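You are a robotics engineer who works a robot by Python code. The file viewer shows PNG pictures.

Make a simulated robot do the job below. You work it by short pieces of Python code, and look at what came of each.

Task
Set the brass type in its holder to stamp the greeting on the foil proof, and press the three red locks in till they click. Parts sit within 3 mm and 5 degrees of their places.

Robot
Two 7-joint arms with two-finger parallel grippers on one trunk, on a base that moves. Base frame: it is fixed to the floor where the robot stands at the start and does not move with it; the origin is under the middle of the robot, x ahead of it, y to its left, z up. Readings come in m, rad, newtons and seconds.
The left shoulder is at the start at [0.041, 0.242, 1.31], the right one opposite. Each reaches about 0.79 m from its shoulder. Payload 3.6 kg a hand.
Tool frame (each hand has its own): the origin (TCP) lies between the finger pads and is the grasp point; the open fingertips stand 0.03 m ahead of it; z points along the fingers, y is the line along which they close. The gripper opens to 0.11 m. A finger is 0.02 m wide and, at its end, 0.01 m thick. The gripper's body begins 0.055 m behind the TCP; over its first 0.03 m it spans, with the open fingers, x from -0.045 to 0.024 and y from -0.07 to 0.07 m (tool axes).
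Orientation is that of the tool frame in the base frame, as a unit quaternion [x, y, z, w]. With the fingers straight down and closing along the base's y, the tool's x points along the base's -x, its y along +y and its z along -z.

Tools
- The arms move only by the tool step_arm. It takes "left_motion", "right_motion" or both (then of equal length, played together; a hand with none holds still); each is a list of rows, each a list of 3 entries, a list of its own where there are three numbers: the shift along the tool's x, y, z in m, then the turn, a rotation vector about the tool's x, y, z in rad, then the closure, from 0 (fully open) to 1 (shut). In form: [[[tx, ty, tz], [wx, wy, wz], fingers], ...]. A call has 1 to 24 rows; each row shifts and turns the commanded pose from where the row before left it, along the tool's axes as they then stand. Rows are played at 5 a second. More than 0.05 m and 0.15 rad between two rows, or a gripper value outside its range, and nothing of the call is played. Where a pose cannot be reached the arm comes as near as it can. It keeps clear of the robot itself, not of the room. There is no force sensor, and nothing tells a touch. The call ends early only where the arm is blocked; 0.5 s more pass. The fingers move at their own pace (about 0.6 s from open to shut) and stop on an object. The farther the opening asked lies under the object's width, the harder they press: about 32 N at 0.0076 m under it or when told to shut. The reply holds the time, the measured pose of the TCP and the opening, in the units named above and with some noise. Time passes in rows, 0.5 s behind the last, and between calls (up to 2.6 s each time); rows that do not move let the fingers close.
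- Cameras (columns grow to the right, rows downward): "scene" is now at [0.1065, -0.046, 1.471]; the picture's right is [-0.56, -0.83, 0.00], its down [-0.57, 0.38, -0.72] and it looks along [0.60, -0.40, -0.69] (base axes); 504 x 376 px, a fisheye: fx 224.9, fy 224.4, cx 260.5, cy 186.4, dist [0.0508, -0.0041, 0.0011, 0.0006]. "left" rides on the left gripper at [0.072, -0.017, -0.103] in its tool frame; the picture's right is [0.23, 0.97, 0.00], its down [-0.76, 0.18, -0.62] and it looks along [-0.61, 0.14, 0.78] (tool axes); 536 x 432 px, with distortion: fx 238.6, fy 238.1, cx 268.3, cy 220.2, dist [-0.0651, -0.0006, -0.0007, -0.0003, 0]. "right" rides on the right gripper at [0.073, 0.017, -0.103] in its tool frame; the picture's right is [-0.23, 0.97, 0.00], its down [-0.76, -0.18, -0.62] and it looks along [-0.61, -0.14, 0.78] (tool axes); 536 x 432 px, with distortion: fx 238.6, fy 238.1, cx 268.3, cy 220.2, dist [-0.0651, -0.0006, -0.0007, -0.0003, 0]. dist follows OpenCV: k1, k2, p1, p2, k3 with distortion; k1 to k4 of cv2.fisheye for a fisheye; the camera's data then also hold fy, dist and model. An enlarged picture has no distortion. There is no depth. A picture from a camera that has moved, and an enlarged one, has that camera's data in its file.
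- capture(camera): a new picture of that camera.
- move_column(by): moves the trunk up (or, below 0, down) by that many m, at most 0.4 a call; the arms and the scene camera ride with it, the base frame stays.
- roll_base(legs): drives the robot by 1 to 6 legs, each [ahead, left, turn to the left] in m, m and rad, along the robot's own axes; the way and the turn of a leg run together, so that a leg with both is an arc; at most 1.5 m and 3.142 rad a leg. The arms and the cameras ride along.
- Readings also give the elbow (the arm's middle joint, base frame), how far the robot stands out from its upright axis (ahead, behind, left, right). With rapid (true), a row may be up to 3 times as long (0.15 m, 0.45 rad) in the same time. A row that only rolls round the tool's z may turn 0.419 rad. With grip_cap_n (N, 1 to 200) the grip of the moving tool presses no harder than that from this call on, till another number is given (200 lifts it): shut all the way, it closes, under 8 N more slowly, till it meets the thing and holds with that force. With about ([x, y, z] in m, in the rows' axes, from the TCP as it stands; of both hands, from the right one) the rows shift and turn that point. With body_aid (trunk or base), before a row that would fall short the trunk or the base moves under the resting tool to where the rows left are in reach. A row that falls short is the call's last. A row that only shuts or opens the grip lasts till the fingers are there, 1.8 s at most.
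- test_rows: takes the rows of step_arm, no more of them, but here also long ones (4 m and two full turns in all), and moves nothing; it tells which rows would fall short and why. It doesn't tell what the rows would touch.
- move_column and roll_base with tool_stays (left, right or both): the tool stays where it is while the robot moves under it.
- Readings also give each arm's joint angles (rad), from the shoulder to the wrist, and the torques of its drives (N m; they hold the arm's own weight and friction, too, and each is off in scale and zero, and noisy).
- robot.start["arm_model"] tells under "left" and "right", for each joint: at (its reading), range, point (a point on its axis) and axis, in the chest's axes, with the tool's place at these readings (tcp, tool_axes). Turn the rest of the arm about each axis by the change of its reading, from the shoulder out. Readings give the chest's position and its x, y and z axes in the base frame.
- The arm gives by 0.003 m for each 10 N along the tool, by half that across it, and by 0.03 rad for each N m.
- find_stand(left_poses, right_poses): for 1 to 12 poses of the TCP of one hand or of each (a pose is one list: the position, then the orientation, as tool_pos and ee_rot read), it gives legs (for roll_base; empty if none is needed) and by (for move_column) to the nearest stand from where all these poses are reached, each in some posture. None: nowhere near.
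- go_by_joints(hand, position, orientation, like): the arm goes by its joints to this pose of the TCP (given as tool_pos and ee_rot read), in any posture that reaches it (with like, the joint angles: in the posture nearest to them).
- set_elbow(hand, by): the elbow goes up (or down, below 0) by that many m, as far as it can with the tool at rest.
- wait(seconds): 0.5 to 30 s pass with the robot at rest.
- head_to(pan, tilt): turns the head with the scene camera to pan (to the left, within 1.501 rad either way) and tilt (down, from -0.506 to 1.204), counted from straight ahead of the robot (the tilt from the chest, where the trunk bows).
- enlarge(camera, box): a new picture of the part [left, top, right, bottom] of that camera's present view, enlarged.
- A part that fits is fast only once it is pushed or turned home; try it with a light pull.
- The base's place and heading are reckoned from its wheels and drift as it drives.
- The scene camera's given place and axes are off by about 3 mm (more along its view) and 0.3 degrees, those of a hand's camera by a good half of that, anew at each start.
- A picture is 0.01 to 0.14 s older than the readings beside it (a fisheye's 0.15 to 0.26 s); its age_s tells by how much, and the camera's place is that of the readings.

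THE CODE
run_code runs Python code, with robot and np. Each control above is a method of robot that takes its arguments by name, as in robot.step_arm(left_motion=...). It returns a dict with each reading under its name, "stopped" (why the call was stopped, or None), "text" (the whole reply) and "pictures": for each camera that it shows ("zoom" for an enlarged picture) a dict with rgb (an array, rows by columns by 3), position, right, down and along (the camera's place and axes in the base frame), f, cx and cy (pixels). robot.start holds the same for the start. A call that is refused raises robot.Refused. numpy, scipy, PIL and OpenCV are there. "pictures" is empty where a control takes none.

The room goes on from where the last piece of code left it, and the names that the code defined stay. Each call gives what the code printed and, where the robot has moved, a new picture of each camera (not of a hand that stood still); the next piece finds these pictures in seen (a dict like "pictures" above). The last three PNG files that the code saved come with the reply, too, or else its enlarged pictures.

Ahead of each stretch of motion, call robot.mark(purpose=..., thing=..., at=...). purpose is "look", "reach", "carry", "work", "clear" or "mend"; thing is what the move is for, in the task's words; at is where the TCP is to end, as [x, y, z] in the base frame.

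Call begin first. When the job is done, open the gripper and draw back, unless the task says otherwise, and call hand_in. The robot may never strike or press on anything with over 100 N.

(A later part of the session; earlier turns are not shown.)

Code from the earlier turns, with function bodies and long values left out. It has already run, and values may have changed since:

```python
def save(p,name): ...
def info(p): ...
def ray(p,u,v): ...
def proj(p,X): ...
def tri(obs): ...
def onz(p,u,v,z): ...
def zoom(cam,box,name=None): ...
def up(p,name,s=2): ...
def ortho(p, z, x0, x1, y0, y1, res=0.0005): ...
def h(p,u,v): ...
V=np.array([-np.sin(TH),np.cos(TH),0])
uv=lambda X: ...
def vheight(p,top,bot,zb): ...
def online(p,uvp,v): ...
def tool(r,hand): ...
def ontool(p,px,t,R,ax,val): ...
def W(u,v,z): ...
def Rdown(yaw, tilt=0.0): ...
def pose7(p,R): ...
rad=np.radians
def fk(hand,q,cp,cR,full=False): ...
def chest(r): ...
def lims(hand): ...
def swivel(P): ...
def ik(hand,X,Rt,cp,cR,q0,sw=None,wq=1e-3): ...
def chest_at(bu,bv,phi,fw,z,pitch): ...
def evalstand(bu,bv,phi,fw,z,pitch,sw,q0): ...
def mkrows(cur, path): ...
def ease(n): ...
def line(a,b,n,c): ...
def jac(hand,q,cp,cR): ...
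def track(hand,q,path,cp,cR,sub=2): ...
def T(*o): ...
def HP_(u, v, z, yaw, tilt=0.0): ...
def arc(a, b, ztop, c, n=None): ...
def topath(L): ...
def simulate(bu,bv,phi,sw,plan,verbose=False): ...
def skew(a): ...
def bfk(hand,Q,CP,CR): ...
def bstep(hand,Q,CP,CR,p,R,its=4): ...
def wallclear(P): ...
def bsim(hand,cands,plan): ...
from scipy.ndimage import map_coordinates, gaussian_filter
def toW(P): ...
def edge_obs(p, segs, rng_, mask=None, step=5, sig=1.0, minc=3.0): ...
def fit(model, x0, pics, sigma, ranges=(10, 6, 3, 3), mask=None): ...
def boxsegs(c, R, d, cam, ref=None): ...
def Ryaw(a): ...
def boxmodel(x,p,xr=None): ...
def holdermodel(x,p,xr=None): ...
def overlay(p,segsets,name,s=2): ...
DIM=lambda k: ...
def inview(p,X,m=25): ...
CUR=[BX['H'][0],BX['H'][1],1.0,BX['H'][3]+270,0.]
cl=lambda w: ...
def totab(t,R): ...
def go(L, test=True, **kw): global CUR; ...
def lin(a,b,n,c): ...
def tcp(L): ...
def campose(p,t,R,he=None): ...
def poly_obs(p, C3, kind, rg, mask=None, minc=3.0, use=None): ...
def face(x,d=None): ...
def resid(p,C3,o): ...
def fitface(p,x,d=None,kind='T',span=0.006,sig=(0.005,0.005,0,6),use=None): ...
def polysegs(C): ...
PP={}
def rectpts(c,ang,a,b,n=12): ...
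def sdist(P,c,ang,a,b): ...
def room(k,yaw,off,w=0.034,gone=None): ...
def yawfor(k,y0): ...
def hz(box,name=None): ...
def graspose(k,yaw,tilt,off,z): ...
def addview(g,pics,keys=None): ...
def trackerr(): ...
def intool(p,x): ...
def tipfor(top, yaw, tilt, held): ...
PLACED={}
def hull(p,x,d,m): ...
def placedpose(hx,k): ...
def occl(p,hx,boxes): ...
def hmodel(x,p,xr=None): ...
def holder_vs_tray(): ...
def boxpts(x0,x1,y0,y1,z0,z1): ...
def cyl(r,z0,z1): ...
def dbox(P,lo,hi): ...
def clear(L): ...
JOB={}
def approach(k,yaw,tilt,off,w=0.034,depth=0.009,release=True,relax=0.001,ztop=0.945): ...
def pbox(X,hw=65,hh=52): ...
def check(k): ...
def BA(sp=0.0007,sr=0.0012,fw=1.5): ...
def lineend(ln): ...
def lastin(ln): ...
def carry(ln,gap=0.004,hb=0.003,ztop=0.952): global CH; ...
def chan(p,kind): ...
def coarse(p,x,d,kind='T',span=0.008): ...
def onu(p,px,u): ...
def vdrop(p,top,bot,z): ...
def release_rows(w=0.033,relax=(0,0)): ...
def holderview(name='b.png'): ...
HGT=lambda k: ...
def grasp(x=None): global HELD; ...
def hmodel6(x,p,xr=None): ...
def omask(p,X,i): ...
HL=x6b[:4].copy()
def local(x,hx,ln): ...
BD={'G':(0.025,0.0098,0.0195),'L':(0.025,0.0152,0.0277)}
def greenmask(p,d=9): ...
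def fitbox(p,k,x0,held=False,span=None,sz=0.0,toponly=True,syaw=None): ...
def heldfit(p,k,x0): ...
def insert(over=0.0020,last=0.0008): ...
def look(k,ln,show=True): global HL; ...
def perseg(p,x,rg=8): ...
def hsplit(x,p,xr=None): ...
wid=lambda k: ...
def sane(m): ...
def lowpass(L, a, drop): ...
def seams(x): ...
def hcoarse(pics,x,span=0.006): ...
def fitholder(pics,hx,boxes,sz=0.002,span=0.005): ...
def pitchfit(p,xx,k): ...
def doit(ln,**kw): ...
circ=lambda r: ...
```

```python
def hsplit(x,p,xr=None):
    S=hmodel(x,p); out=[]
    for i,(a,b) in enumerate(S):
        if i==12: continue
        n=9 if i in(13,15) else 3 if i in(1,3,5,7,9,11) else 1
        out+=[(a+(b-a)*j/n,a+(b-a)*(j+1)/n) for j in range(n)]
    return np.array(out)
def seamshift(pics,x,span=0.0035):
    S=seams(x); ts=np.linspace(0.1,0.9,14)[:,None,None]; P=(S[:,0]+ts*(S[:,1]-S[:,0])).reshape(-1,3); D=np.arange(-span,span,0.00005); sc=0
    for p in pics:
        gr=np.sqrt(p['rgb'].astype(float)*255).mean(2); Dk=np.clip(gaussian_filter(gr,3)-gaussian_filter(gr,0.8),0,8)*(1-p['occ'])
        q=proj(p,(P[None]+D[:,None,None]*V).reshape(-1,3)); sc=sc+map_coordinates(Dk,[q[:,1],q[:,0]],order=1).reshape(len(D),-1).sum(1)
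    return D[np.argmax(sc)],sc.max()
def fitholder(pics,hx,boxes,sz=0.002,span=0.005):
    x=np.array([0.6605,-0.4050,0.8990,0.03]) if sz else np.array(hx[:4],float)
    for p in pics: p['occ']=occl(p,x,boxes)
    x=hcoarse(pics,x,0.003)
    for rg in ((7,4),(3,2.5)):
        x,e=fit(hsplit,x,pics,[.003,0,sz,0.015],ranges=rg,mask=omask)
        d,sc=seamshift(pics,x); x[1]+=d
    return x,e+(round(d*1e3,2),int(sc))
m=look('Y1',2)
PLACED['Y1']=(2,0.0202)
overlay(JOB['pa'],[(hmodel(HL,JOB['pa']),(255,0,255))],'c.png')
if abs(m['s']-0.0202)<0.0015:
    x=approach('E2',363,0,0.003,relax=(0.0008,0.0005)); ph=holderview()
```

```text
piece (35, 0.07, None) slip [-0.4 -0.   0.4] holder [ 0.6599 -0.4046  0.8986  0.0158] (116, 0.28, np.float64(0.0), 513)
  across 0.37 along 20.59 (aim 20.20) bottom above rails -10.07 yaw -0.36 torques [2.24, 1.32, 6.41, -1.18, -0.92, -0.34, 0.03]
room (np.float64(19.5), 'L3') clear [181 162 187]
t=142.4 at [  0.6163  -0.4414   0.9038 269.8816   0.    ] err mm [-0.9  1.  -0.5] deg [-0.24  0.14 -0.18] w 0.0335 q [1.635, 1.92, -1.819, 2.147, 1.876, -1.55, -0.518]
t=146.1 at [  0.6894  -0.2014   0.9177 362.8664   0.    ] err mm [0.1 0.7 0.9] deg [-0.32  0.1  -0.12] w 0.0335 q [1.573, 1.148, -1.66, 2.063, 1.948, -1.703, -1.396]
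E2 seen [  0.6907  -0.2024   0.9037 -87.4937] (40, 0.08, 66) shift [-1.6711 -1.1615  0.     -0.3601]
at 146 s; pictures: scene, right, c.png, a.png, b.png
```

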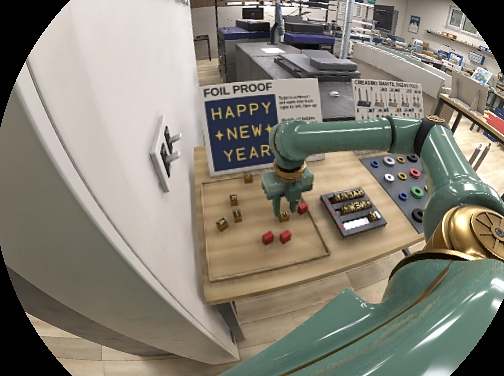

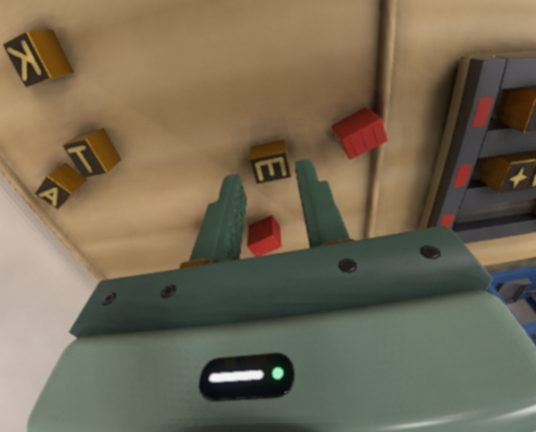

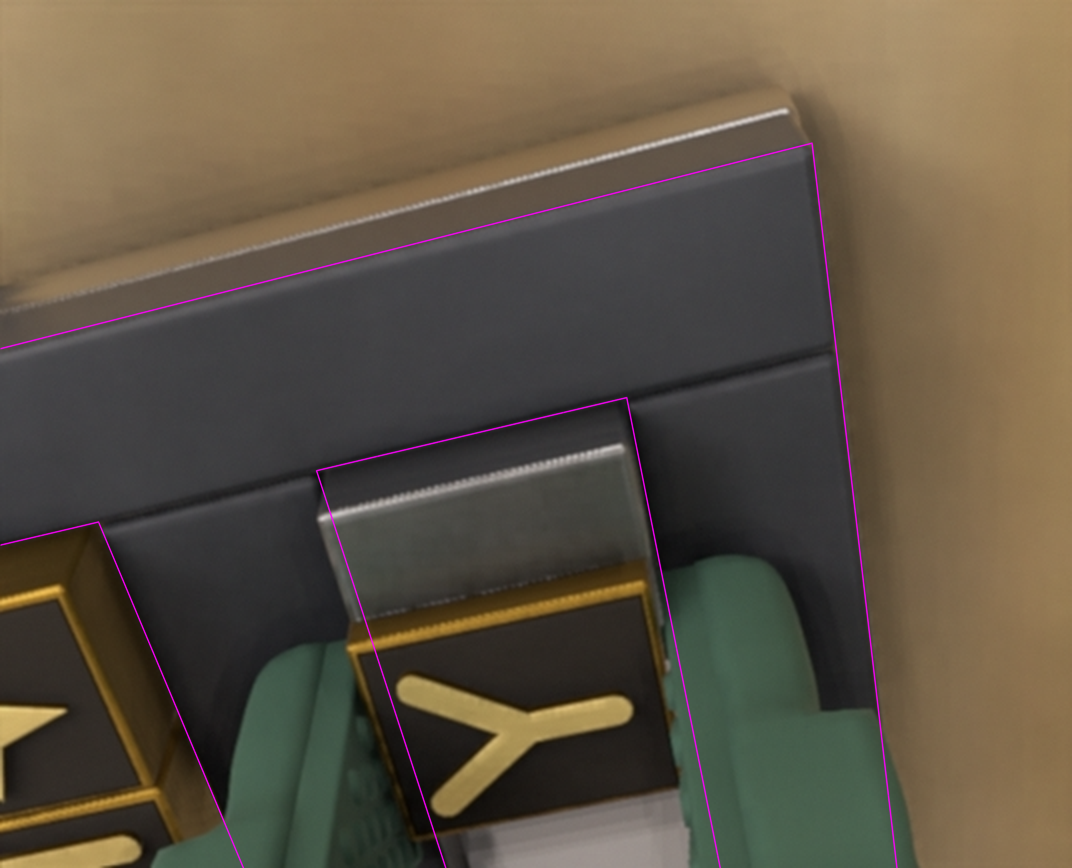

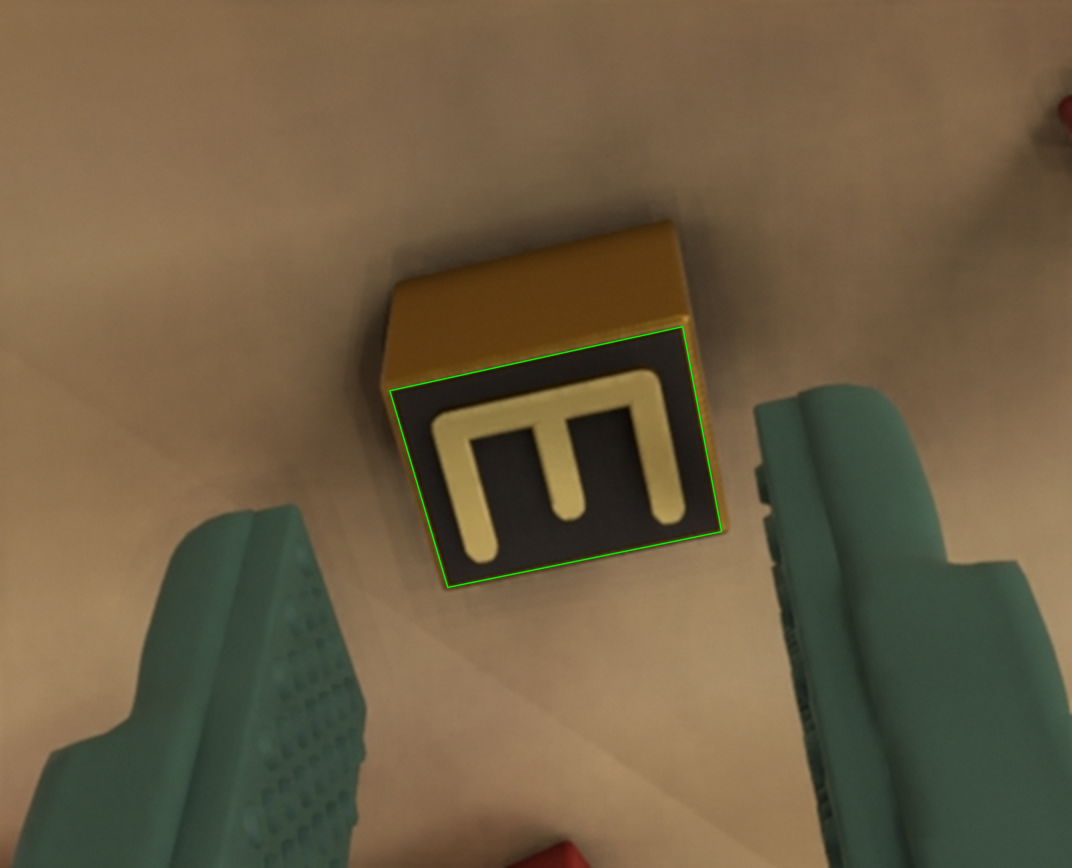

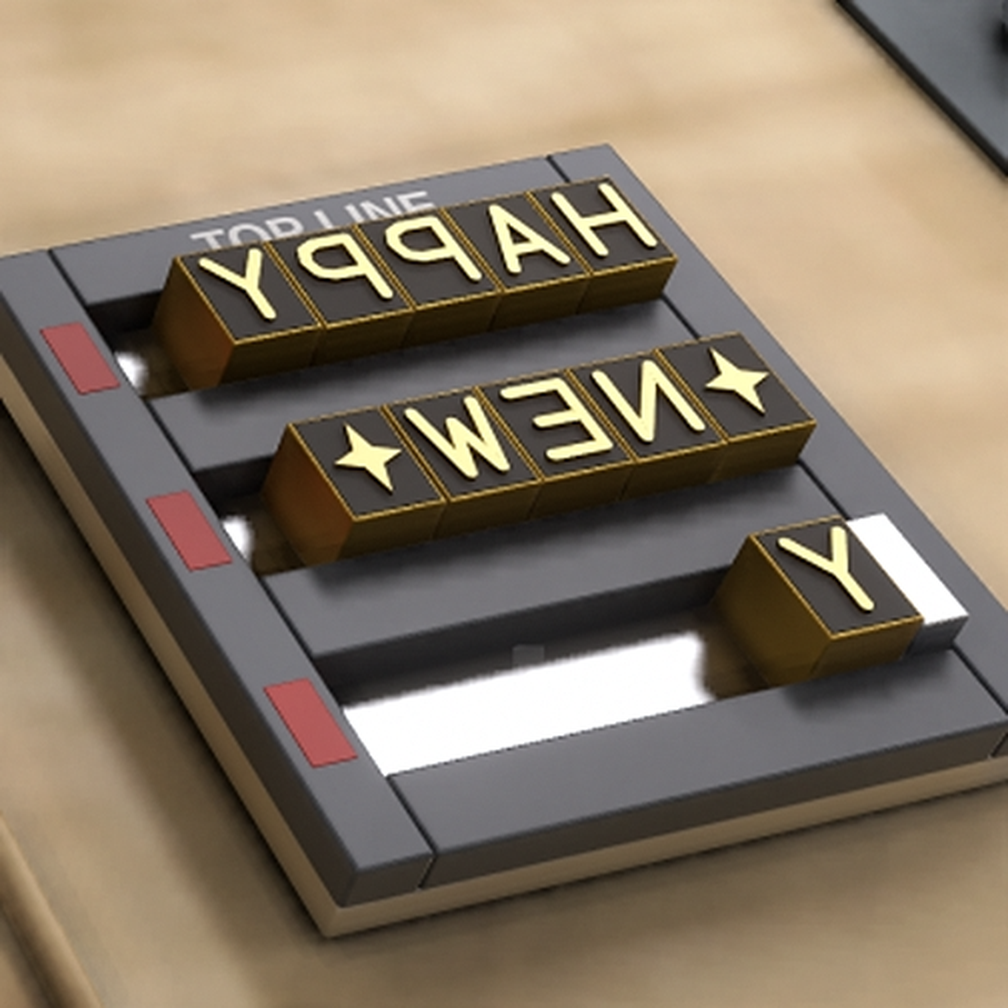

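```python
m=doit(2)
```

```text
t=147.7 at [  0.6876  -0.2029   0.8942 362.5063   0.    ] err mm [-0.9  1.2  1.4] deg [-0.3   0.11 -0.01] w 0.0248 q [1.562, 1.141, -1.717, 2.051, 1.878, -1.625, -1.414]
held [ 2.465   0.1849 21.4326] (38, 0.07, None) z by size 0.9042
t=151.3 at [  0.6158  -0.4171   0.9177 270.       0.    ] err mm [-1.6  0.8 -0.5] deg [-0.29 -0.16  0.02] w 0.0248 q [1.656, 1.892, -1.799, 2.213, 1.897, -1.609, -0.405]
piece (36, 0.02, None) slip [-0.6 -0.1  1. ] holder [ 0.6599 -0.4056  0.8998  0.0273] (191, 0.34, np.float64(0.0), 405)
  before it: Y1 across -0.09 along 19.68 (noted 20.20) yaw -0.1 (40, 0.29, 52)
  across 0.23 along 45.80 (aim 40.20) bottom above rails 2.66 yaw 0.39 torques [3.06, 1.28, 6.26, 1.09, -0.07, -0.05, -0.06]
  CH error [-0.2 -1.1  1.3]
t=152.6 at [  0.6155  -0.4235   0.9042 269.6059   0.    ] err mm [-1.   1.9  0.2] deg [-0.38  0.25  0.05] w 0.0248 q [1.698, 1.894, -1.878, 2.187, 1.857, -1.573, -0.433]
piece (35, 0.04, None) slip [-0.4 -0.1  0.8] holder [ 0.6602 -0.4062  0.8991 -0.3127] (138, 0.25, np.float64(0.0), 323)
  before it: Y1 across -0.14 along 19.88 (noted 20.20) yaw 0.2 (40, 0.25, 54)
  across 0.30 along 40.67 (aim 40.20) bottom above rails -9.17 yaw 0.21 torques [2.09, 0.62, 5.87, -0.16, -0.49, -0.62, 0.02]
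at 153 s; pictures: scene, right, c.png, b.png, a.png
```

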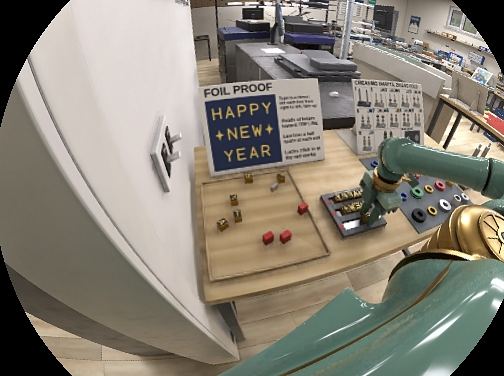

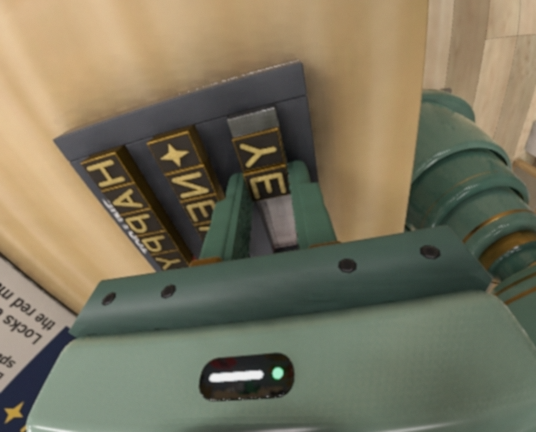

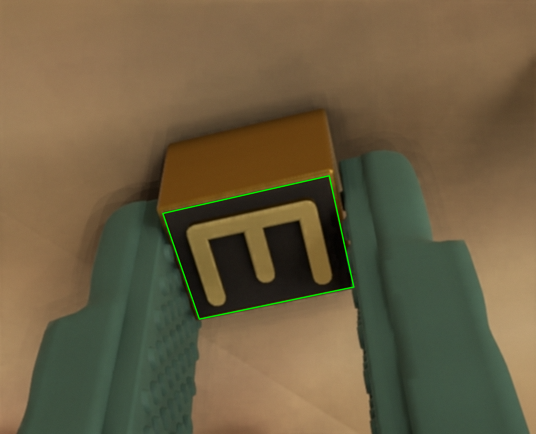

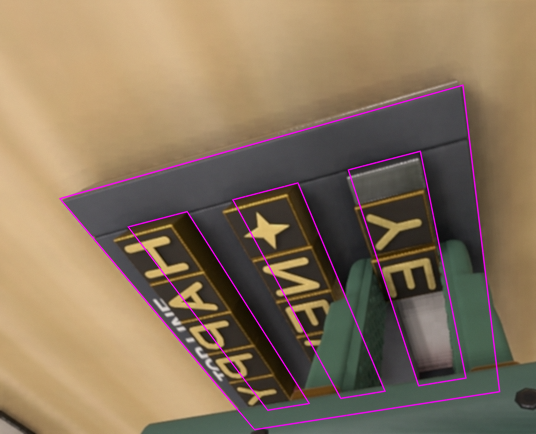

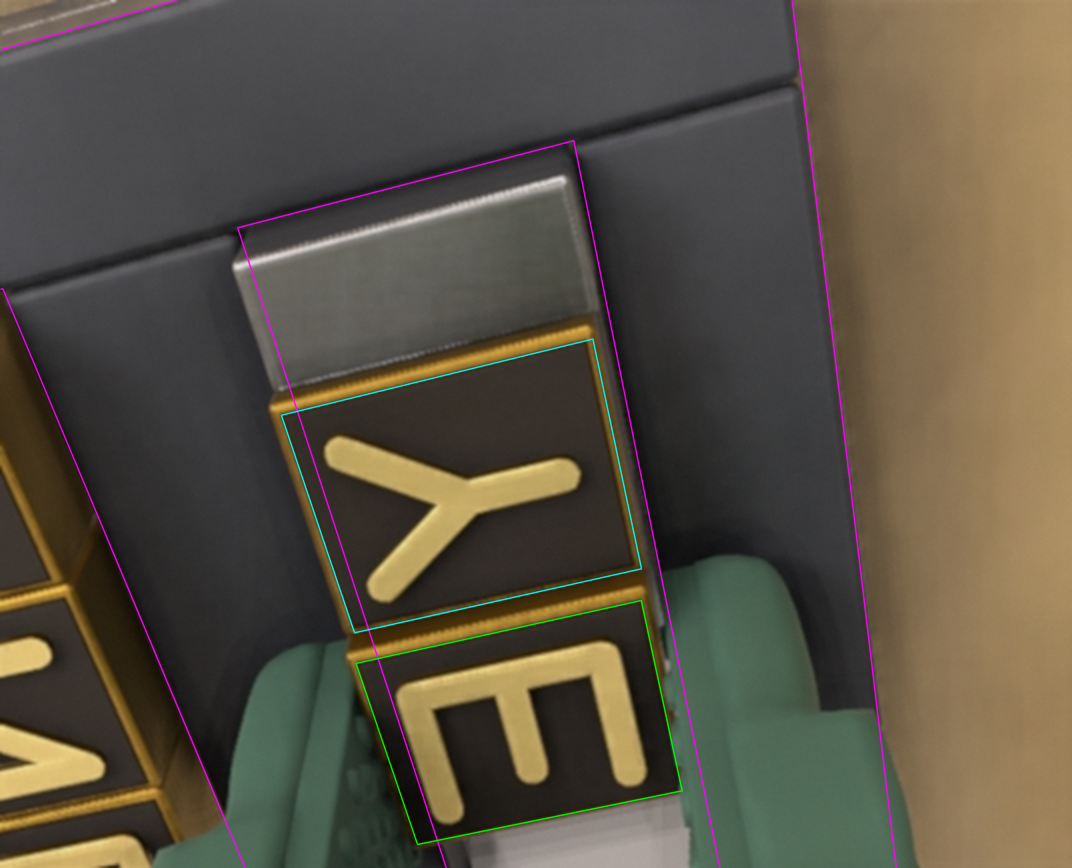

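```python
import inspect
PLACED['E2']=(2,0.0402)
print(yawfor('A2',206), room('A2',yawfor('A2',206),0.004))
for zt in (0.935,0.94,0.945):
    b=graspose('A2',yawfor('A2',206),20,0.004,PP['A2'][2]+0.014+0.01*np.sin(rad(20)))
    L=arc(CUR,b,zt,0.5); print(zt,np.min([clear(l) for l in L],0),len(L))
for l in L: print(np.round(l,3),clear(l))
```

```text
206.69878284828573 [(np.float64(7.2), 'T'), (np.float64(47.2), 'K')]
0.935 [ 24  32 190] 14
0.94 [ 24  32 190] 14
0.945 [ 24  30 190] 15
[  0.616  -0.423   0.92  269.606   0.      0.5  ] [423 386 262]
[  0.62   -0.404   0.94  266.475   0.995   0.5  ] [405 370 267]
[  0.627  -0.374   0.944 261.551   2.561   0.5  ] [374 344 262]
[  0.635  -0.343   0.945 256.571   4.144   0.5  ] [344 315 255]
[  0.642  -0.312   0.945 251.59    5.728   0.5  ] [314 286 249]
[  0.649  -0.281   0.945 246.608   7.312   0.5  ] [284 257 243]
[  0.656  -0.25    0.945 241.627   8.895   0.5  ] [254 228 237]
[  0.663  -0.219   0.945 236.645  10.479   0.5  ] [223 200 231]
[  0.671  -0.188   0.945 231.663  12.063   0.5  ] [190 172 225]
[  0.678  -0.157   0.945 226.682  13.647   0.5  ] [157 143 220]
[  0.685  -0.126   0.945 221.7    15.231   0.5  ] [124 113 215]
[  0.692  -0.096   0.945 216.718  16.814   0.5  ] [ 91  88 210]
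[  0.7    -0.065   0.943 211.744  18.396   0.5  ] [ 58  58 204]
[  0.707  -0.035   0.936 206.926  19.928   0.5  ] [ 26  30 197]
[  0.707  -0.033   0.921 206.699  20.      0.5  ] [ 24  32 190]
at 153 s; pictures: none, as the robot has not moved
```

```python
x=approach('A2',206,20,0.004,depth=0.007,relax=(0.0008,0.0005),ztop=0.94)
holderview()
```

```text
room (np.float64(7.2), 'T') clear [ 24  32 190]
t=153.2 at [  0.6155  -0.4227   0.9047 269.6059   0.    ] err mm [-0.3  1.2 -0.6] deg [-0.38  0.25  0.05] w 0.0337 q [1.698, 1.895, -1.876, 2.185, 1.859, -1.573, -0.436]
t=156.4 at [  0.7071  -0.0334   0.9211 206.6988  20.    ] err mm [3.1 2.7 0.9] deg [-0.19 -0.17  0.05] w 0.0337 q [1.67, 0.723, -1.794, 2.039, 1.531, -1.494, 1.738]
A2 seen [  0.7066  -0.0341   0.9037 -63.1296] (40, 0.06, 74) shift [3.1058 1.0948 0.     0.1716]
at 156 s; pictures: scene, right, a.png, b.png
```

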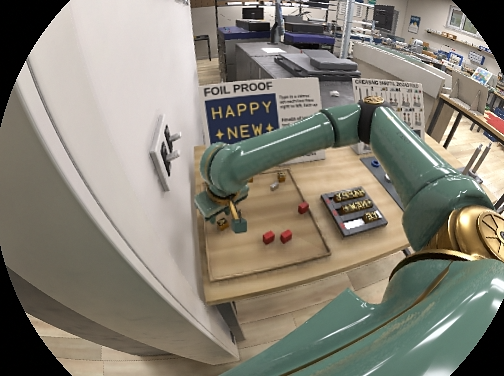

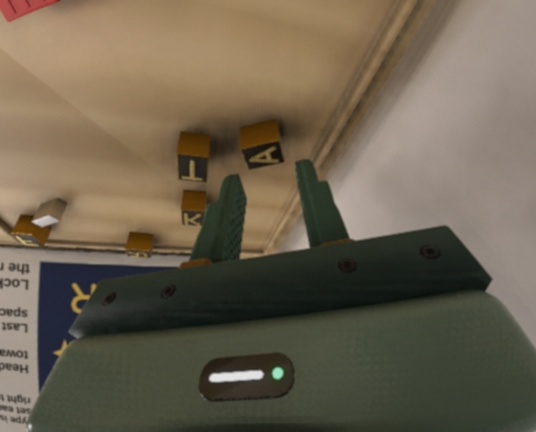

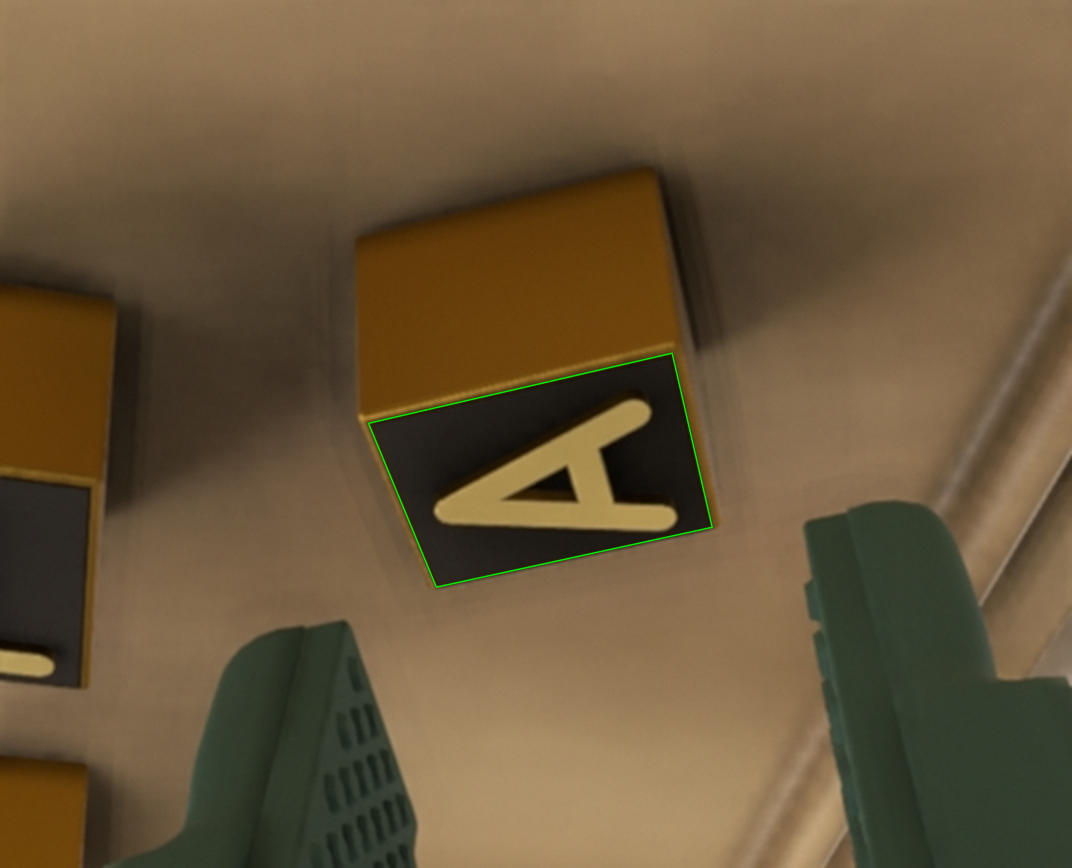

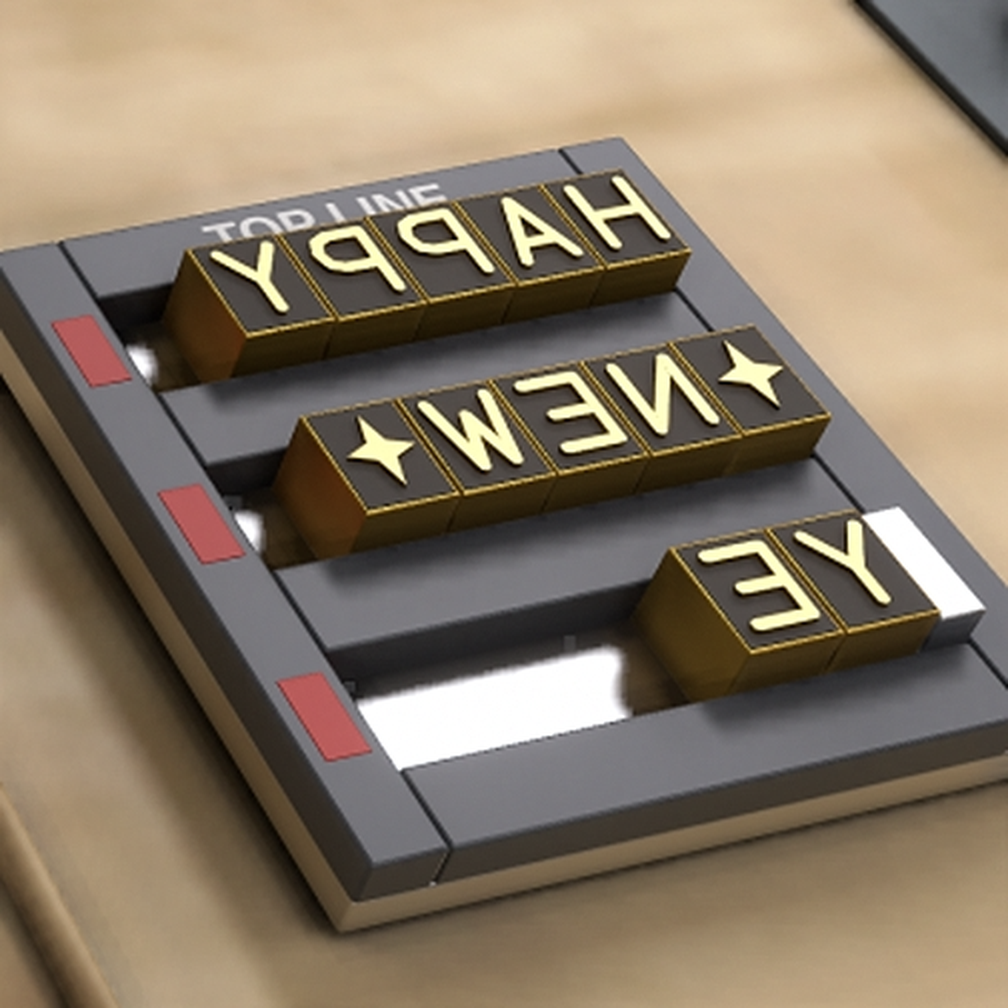

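```python
print(trackerr())
g=graspose('A2',JOB['yaw'],20,0.004,0.8967)
b=[0.6155,-0.40,0.917,270,20]
for zt in (0.943,0.95,0.955):
    L=arc(g,b,zt,0.5); print(zt,np.min([clear(l) for l in L],0),len(L))
for l in L: print(np.round(l,3),clear(l))
```

```text
[ 0.0031  0.0027  0.0009 -0.1894 -0.1707]
0.943 [ 24  33 186] 14
0.95 [ 24  33 187] 14
0.955 [ 24  33 186] 15
[  0.707  -0.033   0.913 206.699  20.      0.5  ] [ 24  33 186]
[  0.705  -0.041   0.942 208.028  20.      0.5  ] [ 33  36 200]
[  0.698  -0.07    0.953 213.003  20.      0.5  ] [ 65  64 210]
[  0.69   -0.101   0.955 218.319  20.      0.5  ] [100  91 216]
[  0.683  -0.132   0.955 223.658  20.      0.5  ] [135 124 222]
[  0.675  -0.163   0.955 228.996  20.      0.5  ] [171 159 227]
[  0.667  -0.193   0.955 234.334  20.      0.5  ] [207 191 233]
[  0.659  -0.224   0.955 239.672  20.      0.5  ] [244 223 239]
[  0.652  -0.255   0.955 245.011  20.      0.5  ] [277 255 246]
[  0.644  -0.286   0.955 250.349  20.      0.5  ] [310 287 253]
[  0.636  -0.317   0.955 255.687  20.      0.5  ] [343 319 259]
[  0.628  -0.348   0.955 261.024  20.      0.5  ] [376 353 266]
[  0.621  -0.379   0.951 266.32   20.      0.5  ] [410 385 270]
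[  0.616  -0.4     0.933 270.     20.      0.5  ] [433 409 267]
[  0.616  -0.4     0.917 270.     20.      0.5  ] [433 414 260]
at 156 s; pictures: none, as the robot has not moved
```

```python
m=doit(2)
```

```text
t=157.9 at [  0.7086  -0.0336   0.8962 206.8704  20.    ] err mm [2.5 1.8 0.4] deg [-0.27 -0.07  0.19] w 0.0249 q [1.609, 0.716, -1.808, 2.012, 1.452, -1.457, 1.726]
held [ 1.8584  0.0783 20.865 ] (37, 0.01, None) z by size 0.9046
t=161.2 at [  0.6155  -0.3953   0.9191 270.      20.    ] err mm [-2.3  2.4 -1.2] deg [-0.29 -0.18 -0.16] w 0.0249 q [1.698, 1.963, -1.866, 2.082, 2.15, -1.382, -0.798]
piece (29, 0.01, None) slip [-0.5 -0.1  1. ] holder [ 0.6587 -0.4034  0.8999  0.034 ] (164, 0.33, np.float64(-0.05), 265)
  before it: E2 across -0.08 along 39.94 (noted 40.20) yaw 0.1 (40, 0.19, 48)
  across 0.55 along 64.96 (aim 60.20) bottom above rails 2.81 yaw -0.27 torques [1.76, 0.59, 6.45, 1.02, 0.19, 0.25, 0.02]
  CH error [-0.6 -0.3  1.2]
t=162.3 at [  0.615   -0.4009   0.9055 270.2734  20.    ] err mm [0.2 4.7 0.6] deg [-0.35  0.33 -0.01] w 0.0249 q [1.695, 1.962, -1.906, 2.058, 2.135, -1.337, -0.853]
piece (36, 0.03, None) slip [-0.3 -0.1  0.7] holder [ 0.6612 -0.4032  0.899   0.0374] (153, 0.28, np.float64(0.0), 280)
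  before it: E2 across -0.13 along 39.36 (noted 40.20) yaw 0.1 (40, 0.08, 45)
  across -0.02 along 60.98 (aim 60.20) bottom above rails -7.84 yaw -0.09 torques [-0.45, 1.47, 4.31, -1.82, -1.06, -0.66, -0.06]
at 162 s; pictures: scene, right, c.png, b.png, a.png
```

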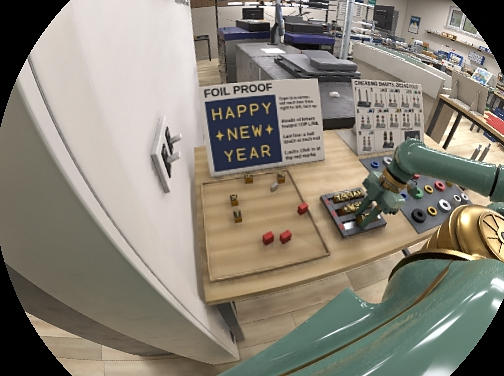

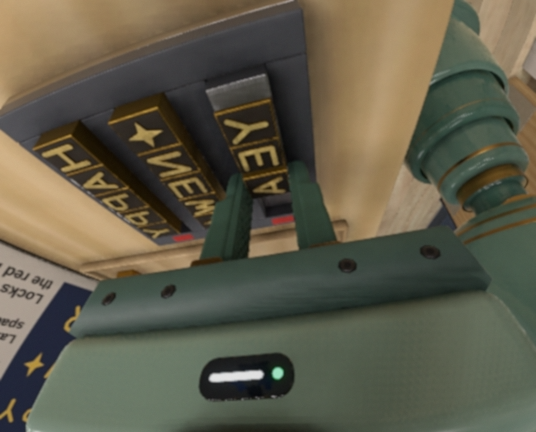

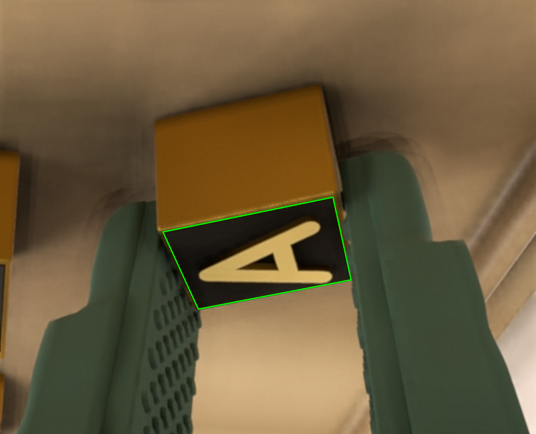

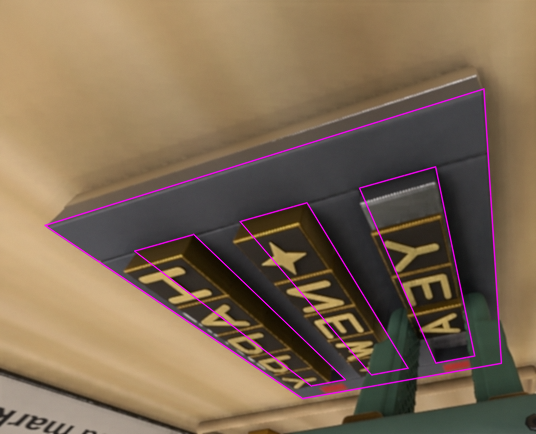

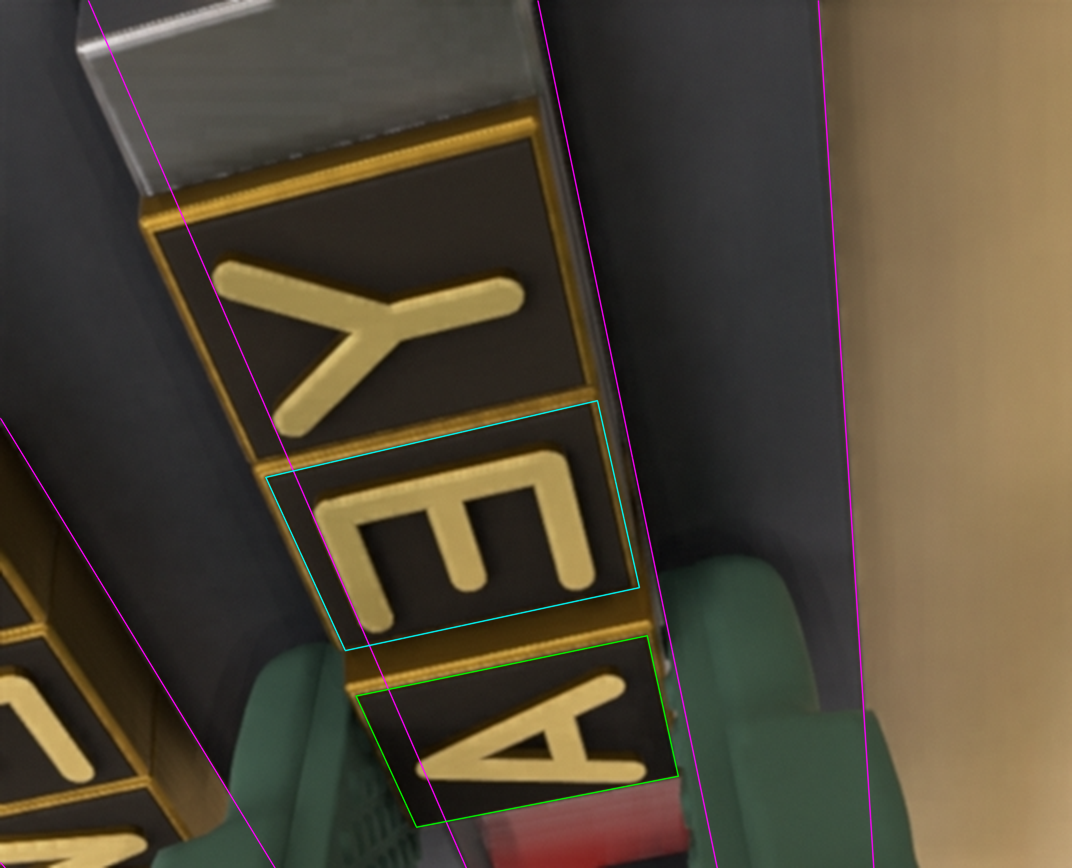

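```python
holderview()
```

```text
at 162 s; pictures: b.png
```

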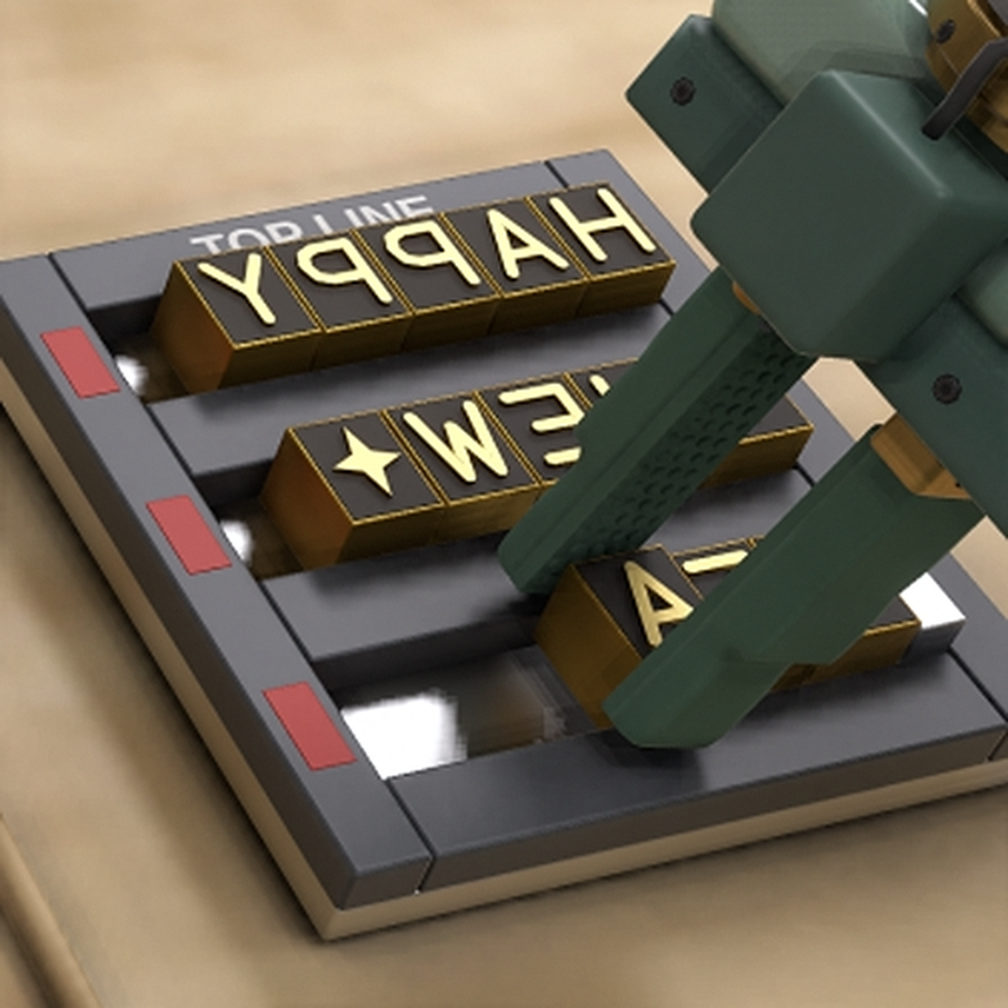

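```python
PLACED['A2']=(2,0.0602)
x=approach('R',355,-10,0.002,depth=0.008,relax=(0.0012,-0.0003),ztop=0.947)
holderview()
```

```text
room (np.float64(53.7), 'G1') clear [116 120  55]
t=163.1 at [  0.615   -0.3997   0.9052 270.2734  20.    ] err mm [0.3 1.1 0.3] deg [-0.41  0.07 -0.08] w 0.0339 q [1.693, 1.958, -1.904, 2.056, 2.133, -1.337, -0.85]
t=166.6 at [  0.8651  -0.139    0.9194 354.9479 -10.    ] err mm [ 2.  -2.6 -0. ] deg [-0.19  0.04  0.19] w 0.0340 q [1.573, 0.744, -1.604, 1.346, 1.836, -1.611, -1.59]
R seen [ 0.8664 -0.1421  0.9037 83.8407] (40, 0.14, 57) shift [-0.7577 -3.0056  0.     -1.1071]
at 167 s; pictures: scene, right, a.png, b.png
```

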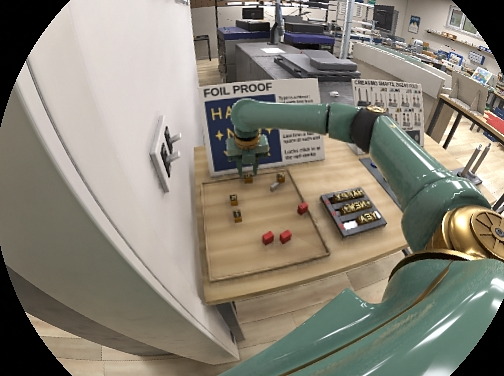

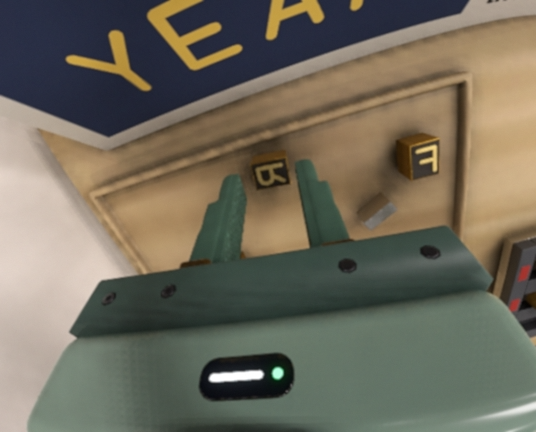

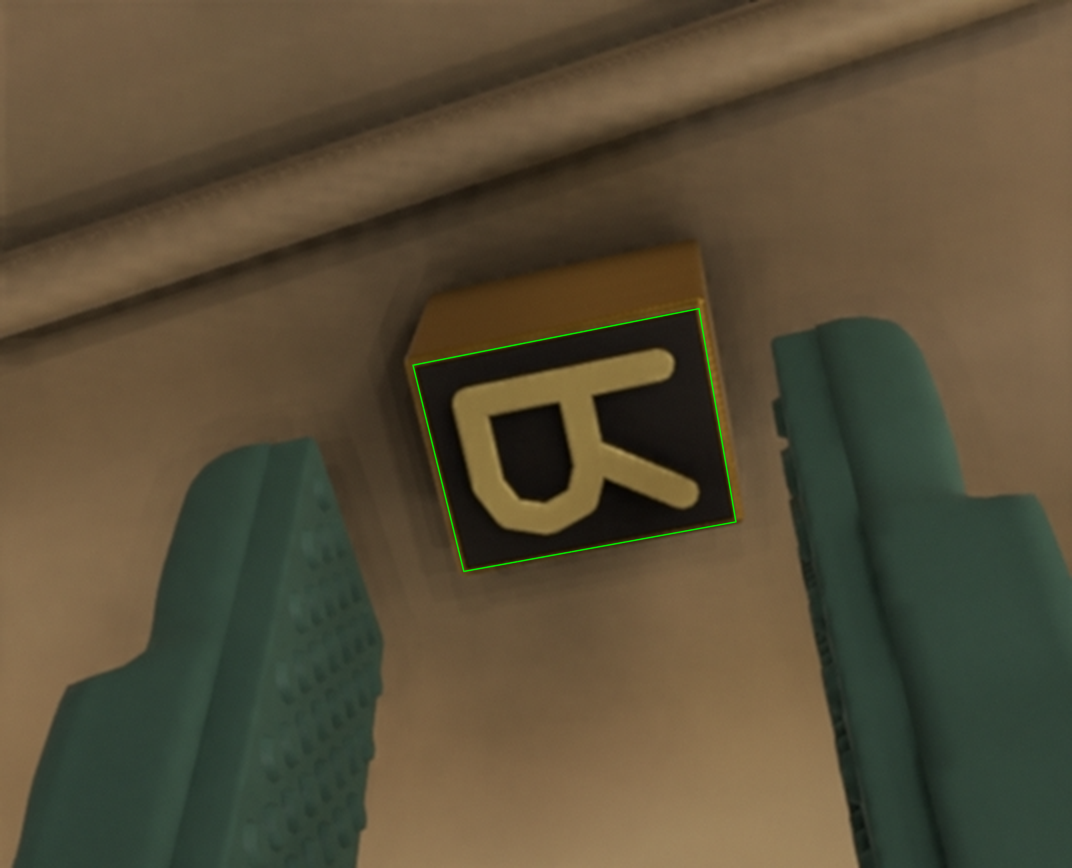

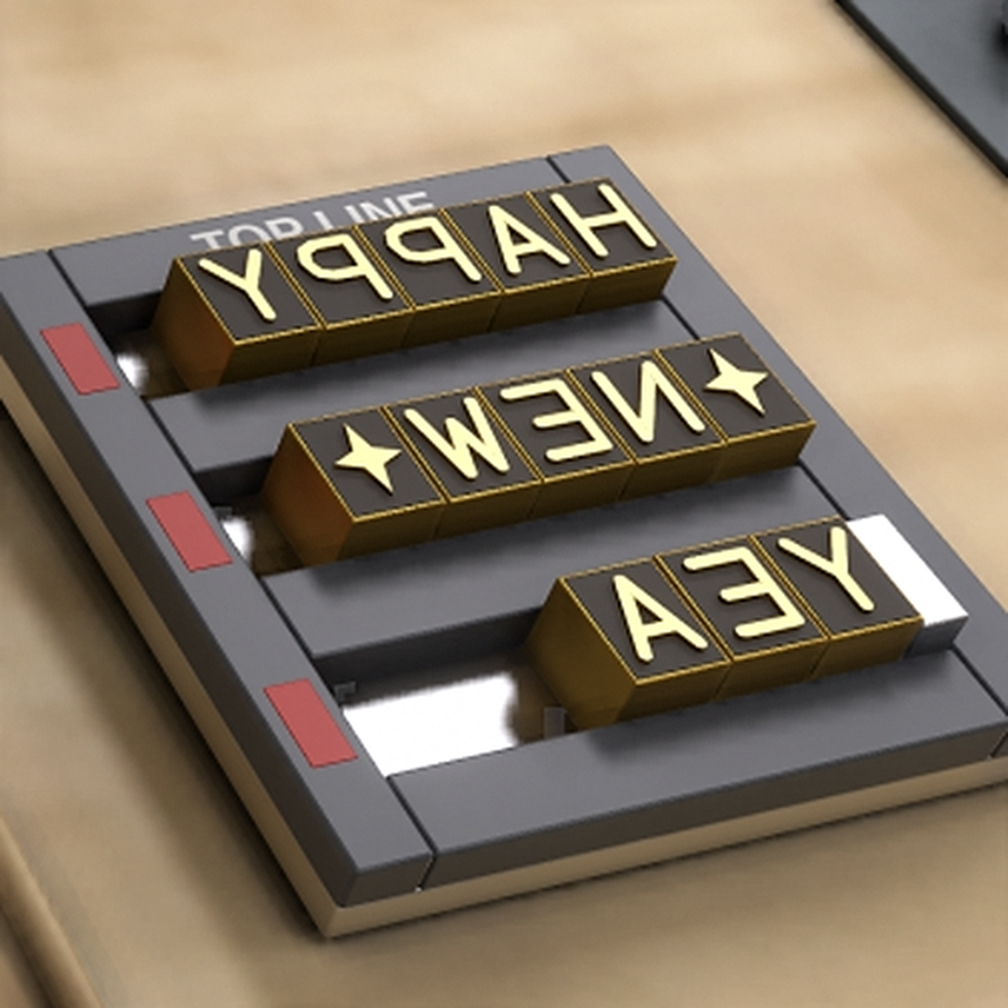

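```python
m=doit(2)
```

```text
t=168.2 at [  0.8634  -0.1406   0.8957 353.8407 -10.    ] err mm [ 1.4  0.  -0.4] deg [-0.6   0.12  0.08] w 0.0250 q [1.527, 0.731, -1.607, 1.328, 1.791, -1.566, -1.58]
held [ 2.3091  0.0882 23.4256] (39, 0.03, None) z by size 0.9021
t=171.6 at [  0.6152  -0.3792   0.9209 270.     -10.    ] err mm [-2.1  1.8  0. ] deg [-0.34  0.27 -0.1 ] w 0.0250 q [1.698, 1.712, -1.841, 2.332, 1.869, -1.84, 0.009]
piece (35, 0.02, None) slip [-0.2 -0.   0.2] holder [ 0.6598 -0.4059  0.8998 -0.0836] (211, 0.21, np.float64(0.0), 397)
  before it: A2 across -0.41 along 60.03 (noted 60.20) yaw 0.3 (40, 0.32, 53)
  across -0.75 along 85.82 (aim 80.20) bottom above rails 5.48 yaw 0.37 torques [5.33, 0.57, 5.7, 1.22, -0.14, -0.21, -0.05]
  CH error [ 0.7 -1.1 -1.5]
t=172.9 at [  0.616   -0.3857   0.9046 269.6308 -10.    ] err mm [-1.1  3.3  0.6] deg [-0.22  0.34 -0.17] w 0.0250 q [1.672, 1.71, -1.871, 2.302, 1.806, -1.768, -0.033]
piece (34, 0.02, None) slip [-0.2 -0.   0.2] holder [ 0.6603 -0.4053  0.8982  0.0329] (212, 0.24, np.float64(0.0), 347)
  before it: A2 across -0.44 along 59.51 (noted 60.20) yaw -0.1 (38, 0.08, 55)
  across 0.53 along 80.36 (aim 80.20) bottom above rails -8.60 yaw 0.02 torques [4.14, 0.85, 5.47, -0.8, -0.9, -0.87, -0.02]
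at 173 s; pictures: scene, right, c.png, b.png, a.png
```

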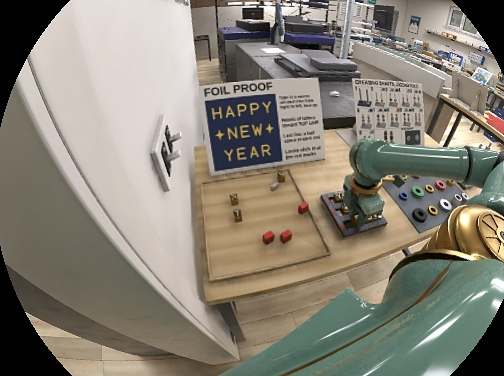

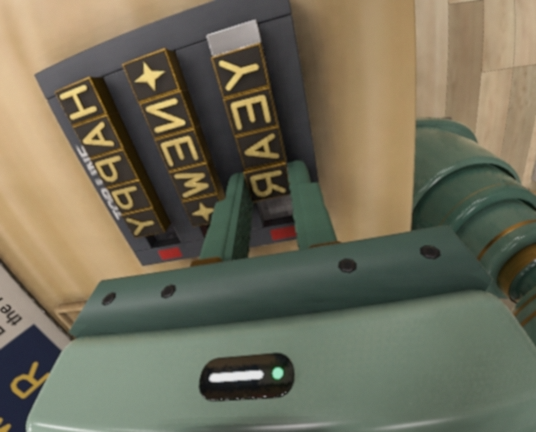

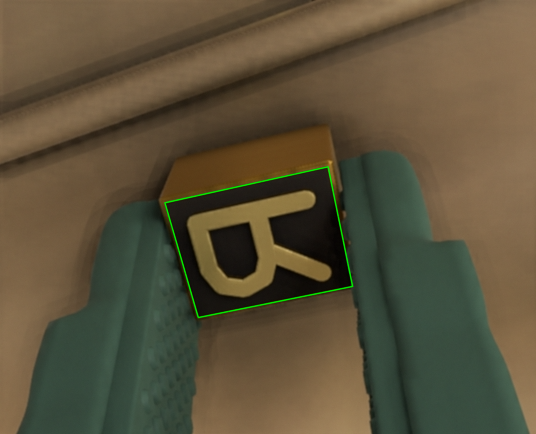

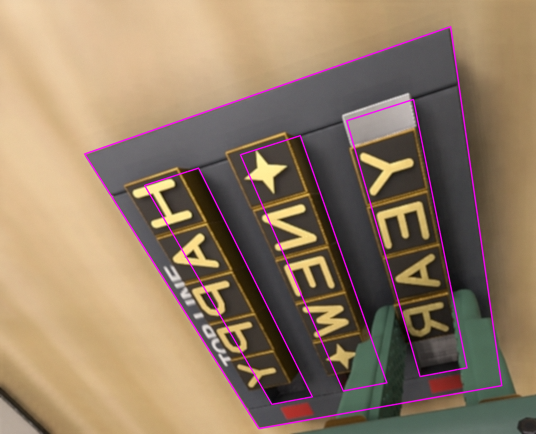

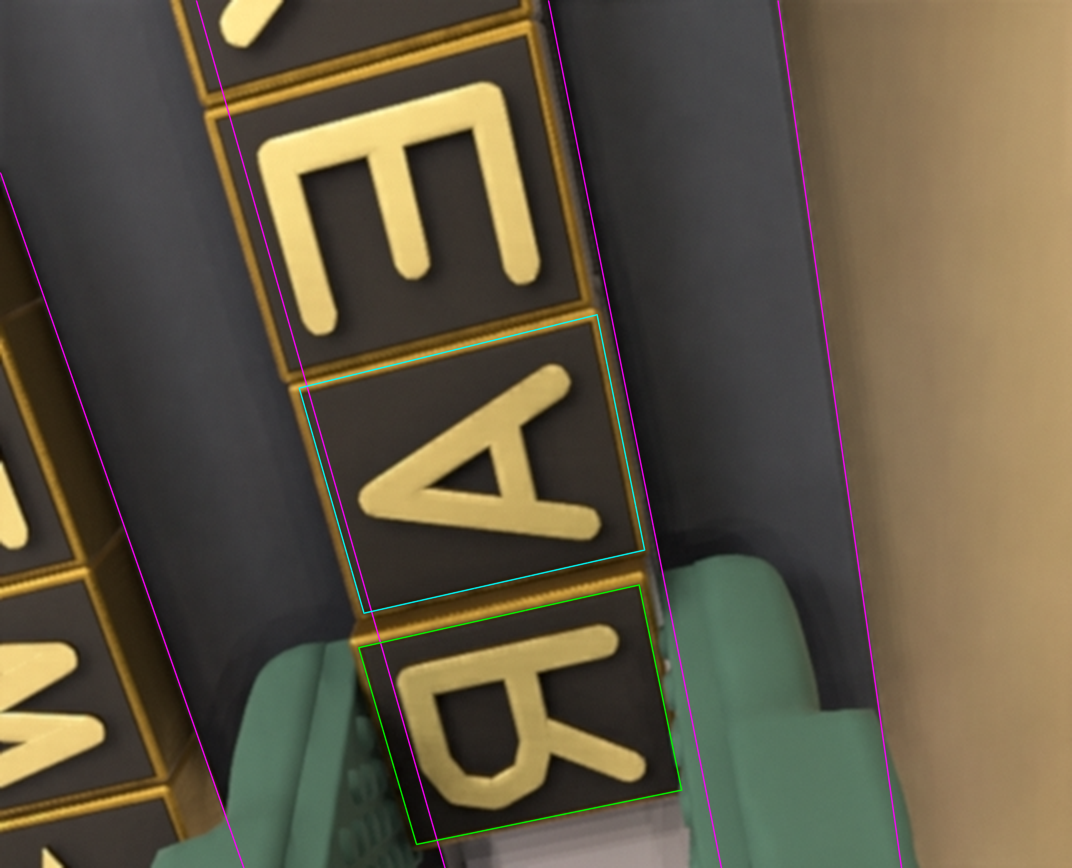

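```python
PLACED['R']=(2,0.0802)
for yw in (211,391):
    for off in (0.005,0.006):
        for w in (0.032,0.034):
            print(yw,off,w,room('G1',yawfor('G1',yw),off,w))
print(BD, [ (k,HGT(k),wid(k)) for k in ('G1','L1','R')])
```

```text
211 0.005 0.032 [(np.float64(5.6), 'F'), (np.float64(47.6), 'F')]
211 0.005 0.034 [(np.float64(4.6), 'F'), (np.float64(48.6), 'F')]
211 0.006 0.032 [(np.float64(5.6), 'F'), (np.float64(47.6), 'F')]
211 0.006 0.034 [(np.float64(4.6), 'F'), (np.float64(48.6), 'F')]
391 0.005 0.032 [(np.float64(6.6), 'F'), (np.float64(47.7), 'F')]
391 0.005 0.034 [(np.float64(5.7), 'F'), (np.float64(48.7), 'F')]
391 0.006 0.032 [(np.float64(7.1), 'F'), (np.float64(47.8), 'F')]
391 0.006 0.034 [(np.float64(6.4), 'F'), (np.float64(48.8), 'F')]
{'G': (0.025, 0.0098, 0.0195), 'L': (0.025, 0.0152, 0.0277)} [('G1', 0.0195, 0.01), ('L1', 0.0277, 0.0153), ('R', 0.0223, 0.02)]
at 173 s; pictures: none, as the robot has not moved
```

```python
x=approach('G1',211,0,0.006,w=0.033,depth=0.007,relax=(0.0008,0.0),ztop=0.947)
holderview()
```

```text
room (np.float64(5.1), 'F') clear [184 177  87]
t=173.5 at [  0.616   -0.3849   0.9046 269.6308 -10.    ] err mm [-0.1  1.1 -0.4] deg [-0.38  0.02 -0.11] w 0.0327 q [1.67, 1.707, -1.873, 2.3, 1.801, -1.772, -0.024]
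t=176.1 at [  0.8158  -0.2056   0.9165 211.2582   0.    ] err mm [ 0.9  1.4 -2. ] deg [-0.55  0.23  0.04] w 0.0327 q [1.717, 0.925, -1.838, 1.487, 2.068, -1.571, 0.831]
G1 seen [  0.8117  -0.2084   0.9006 -58.5618] (60, 0.34) shift [1.0034 0.3372 0.     0.18  ]
at 176 s; pictures: scene, right, a.png, b.png
```

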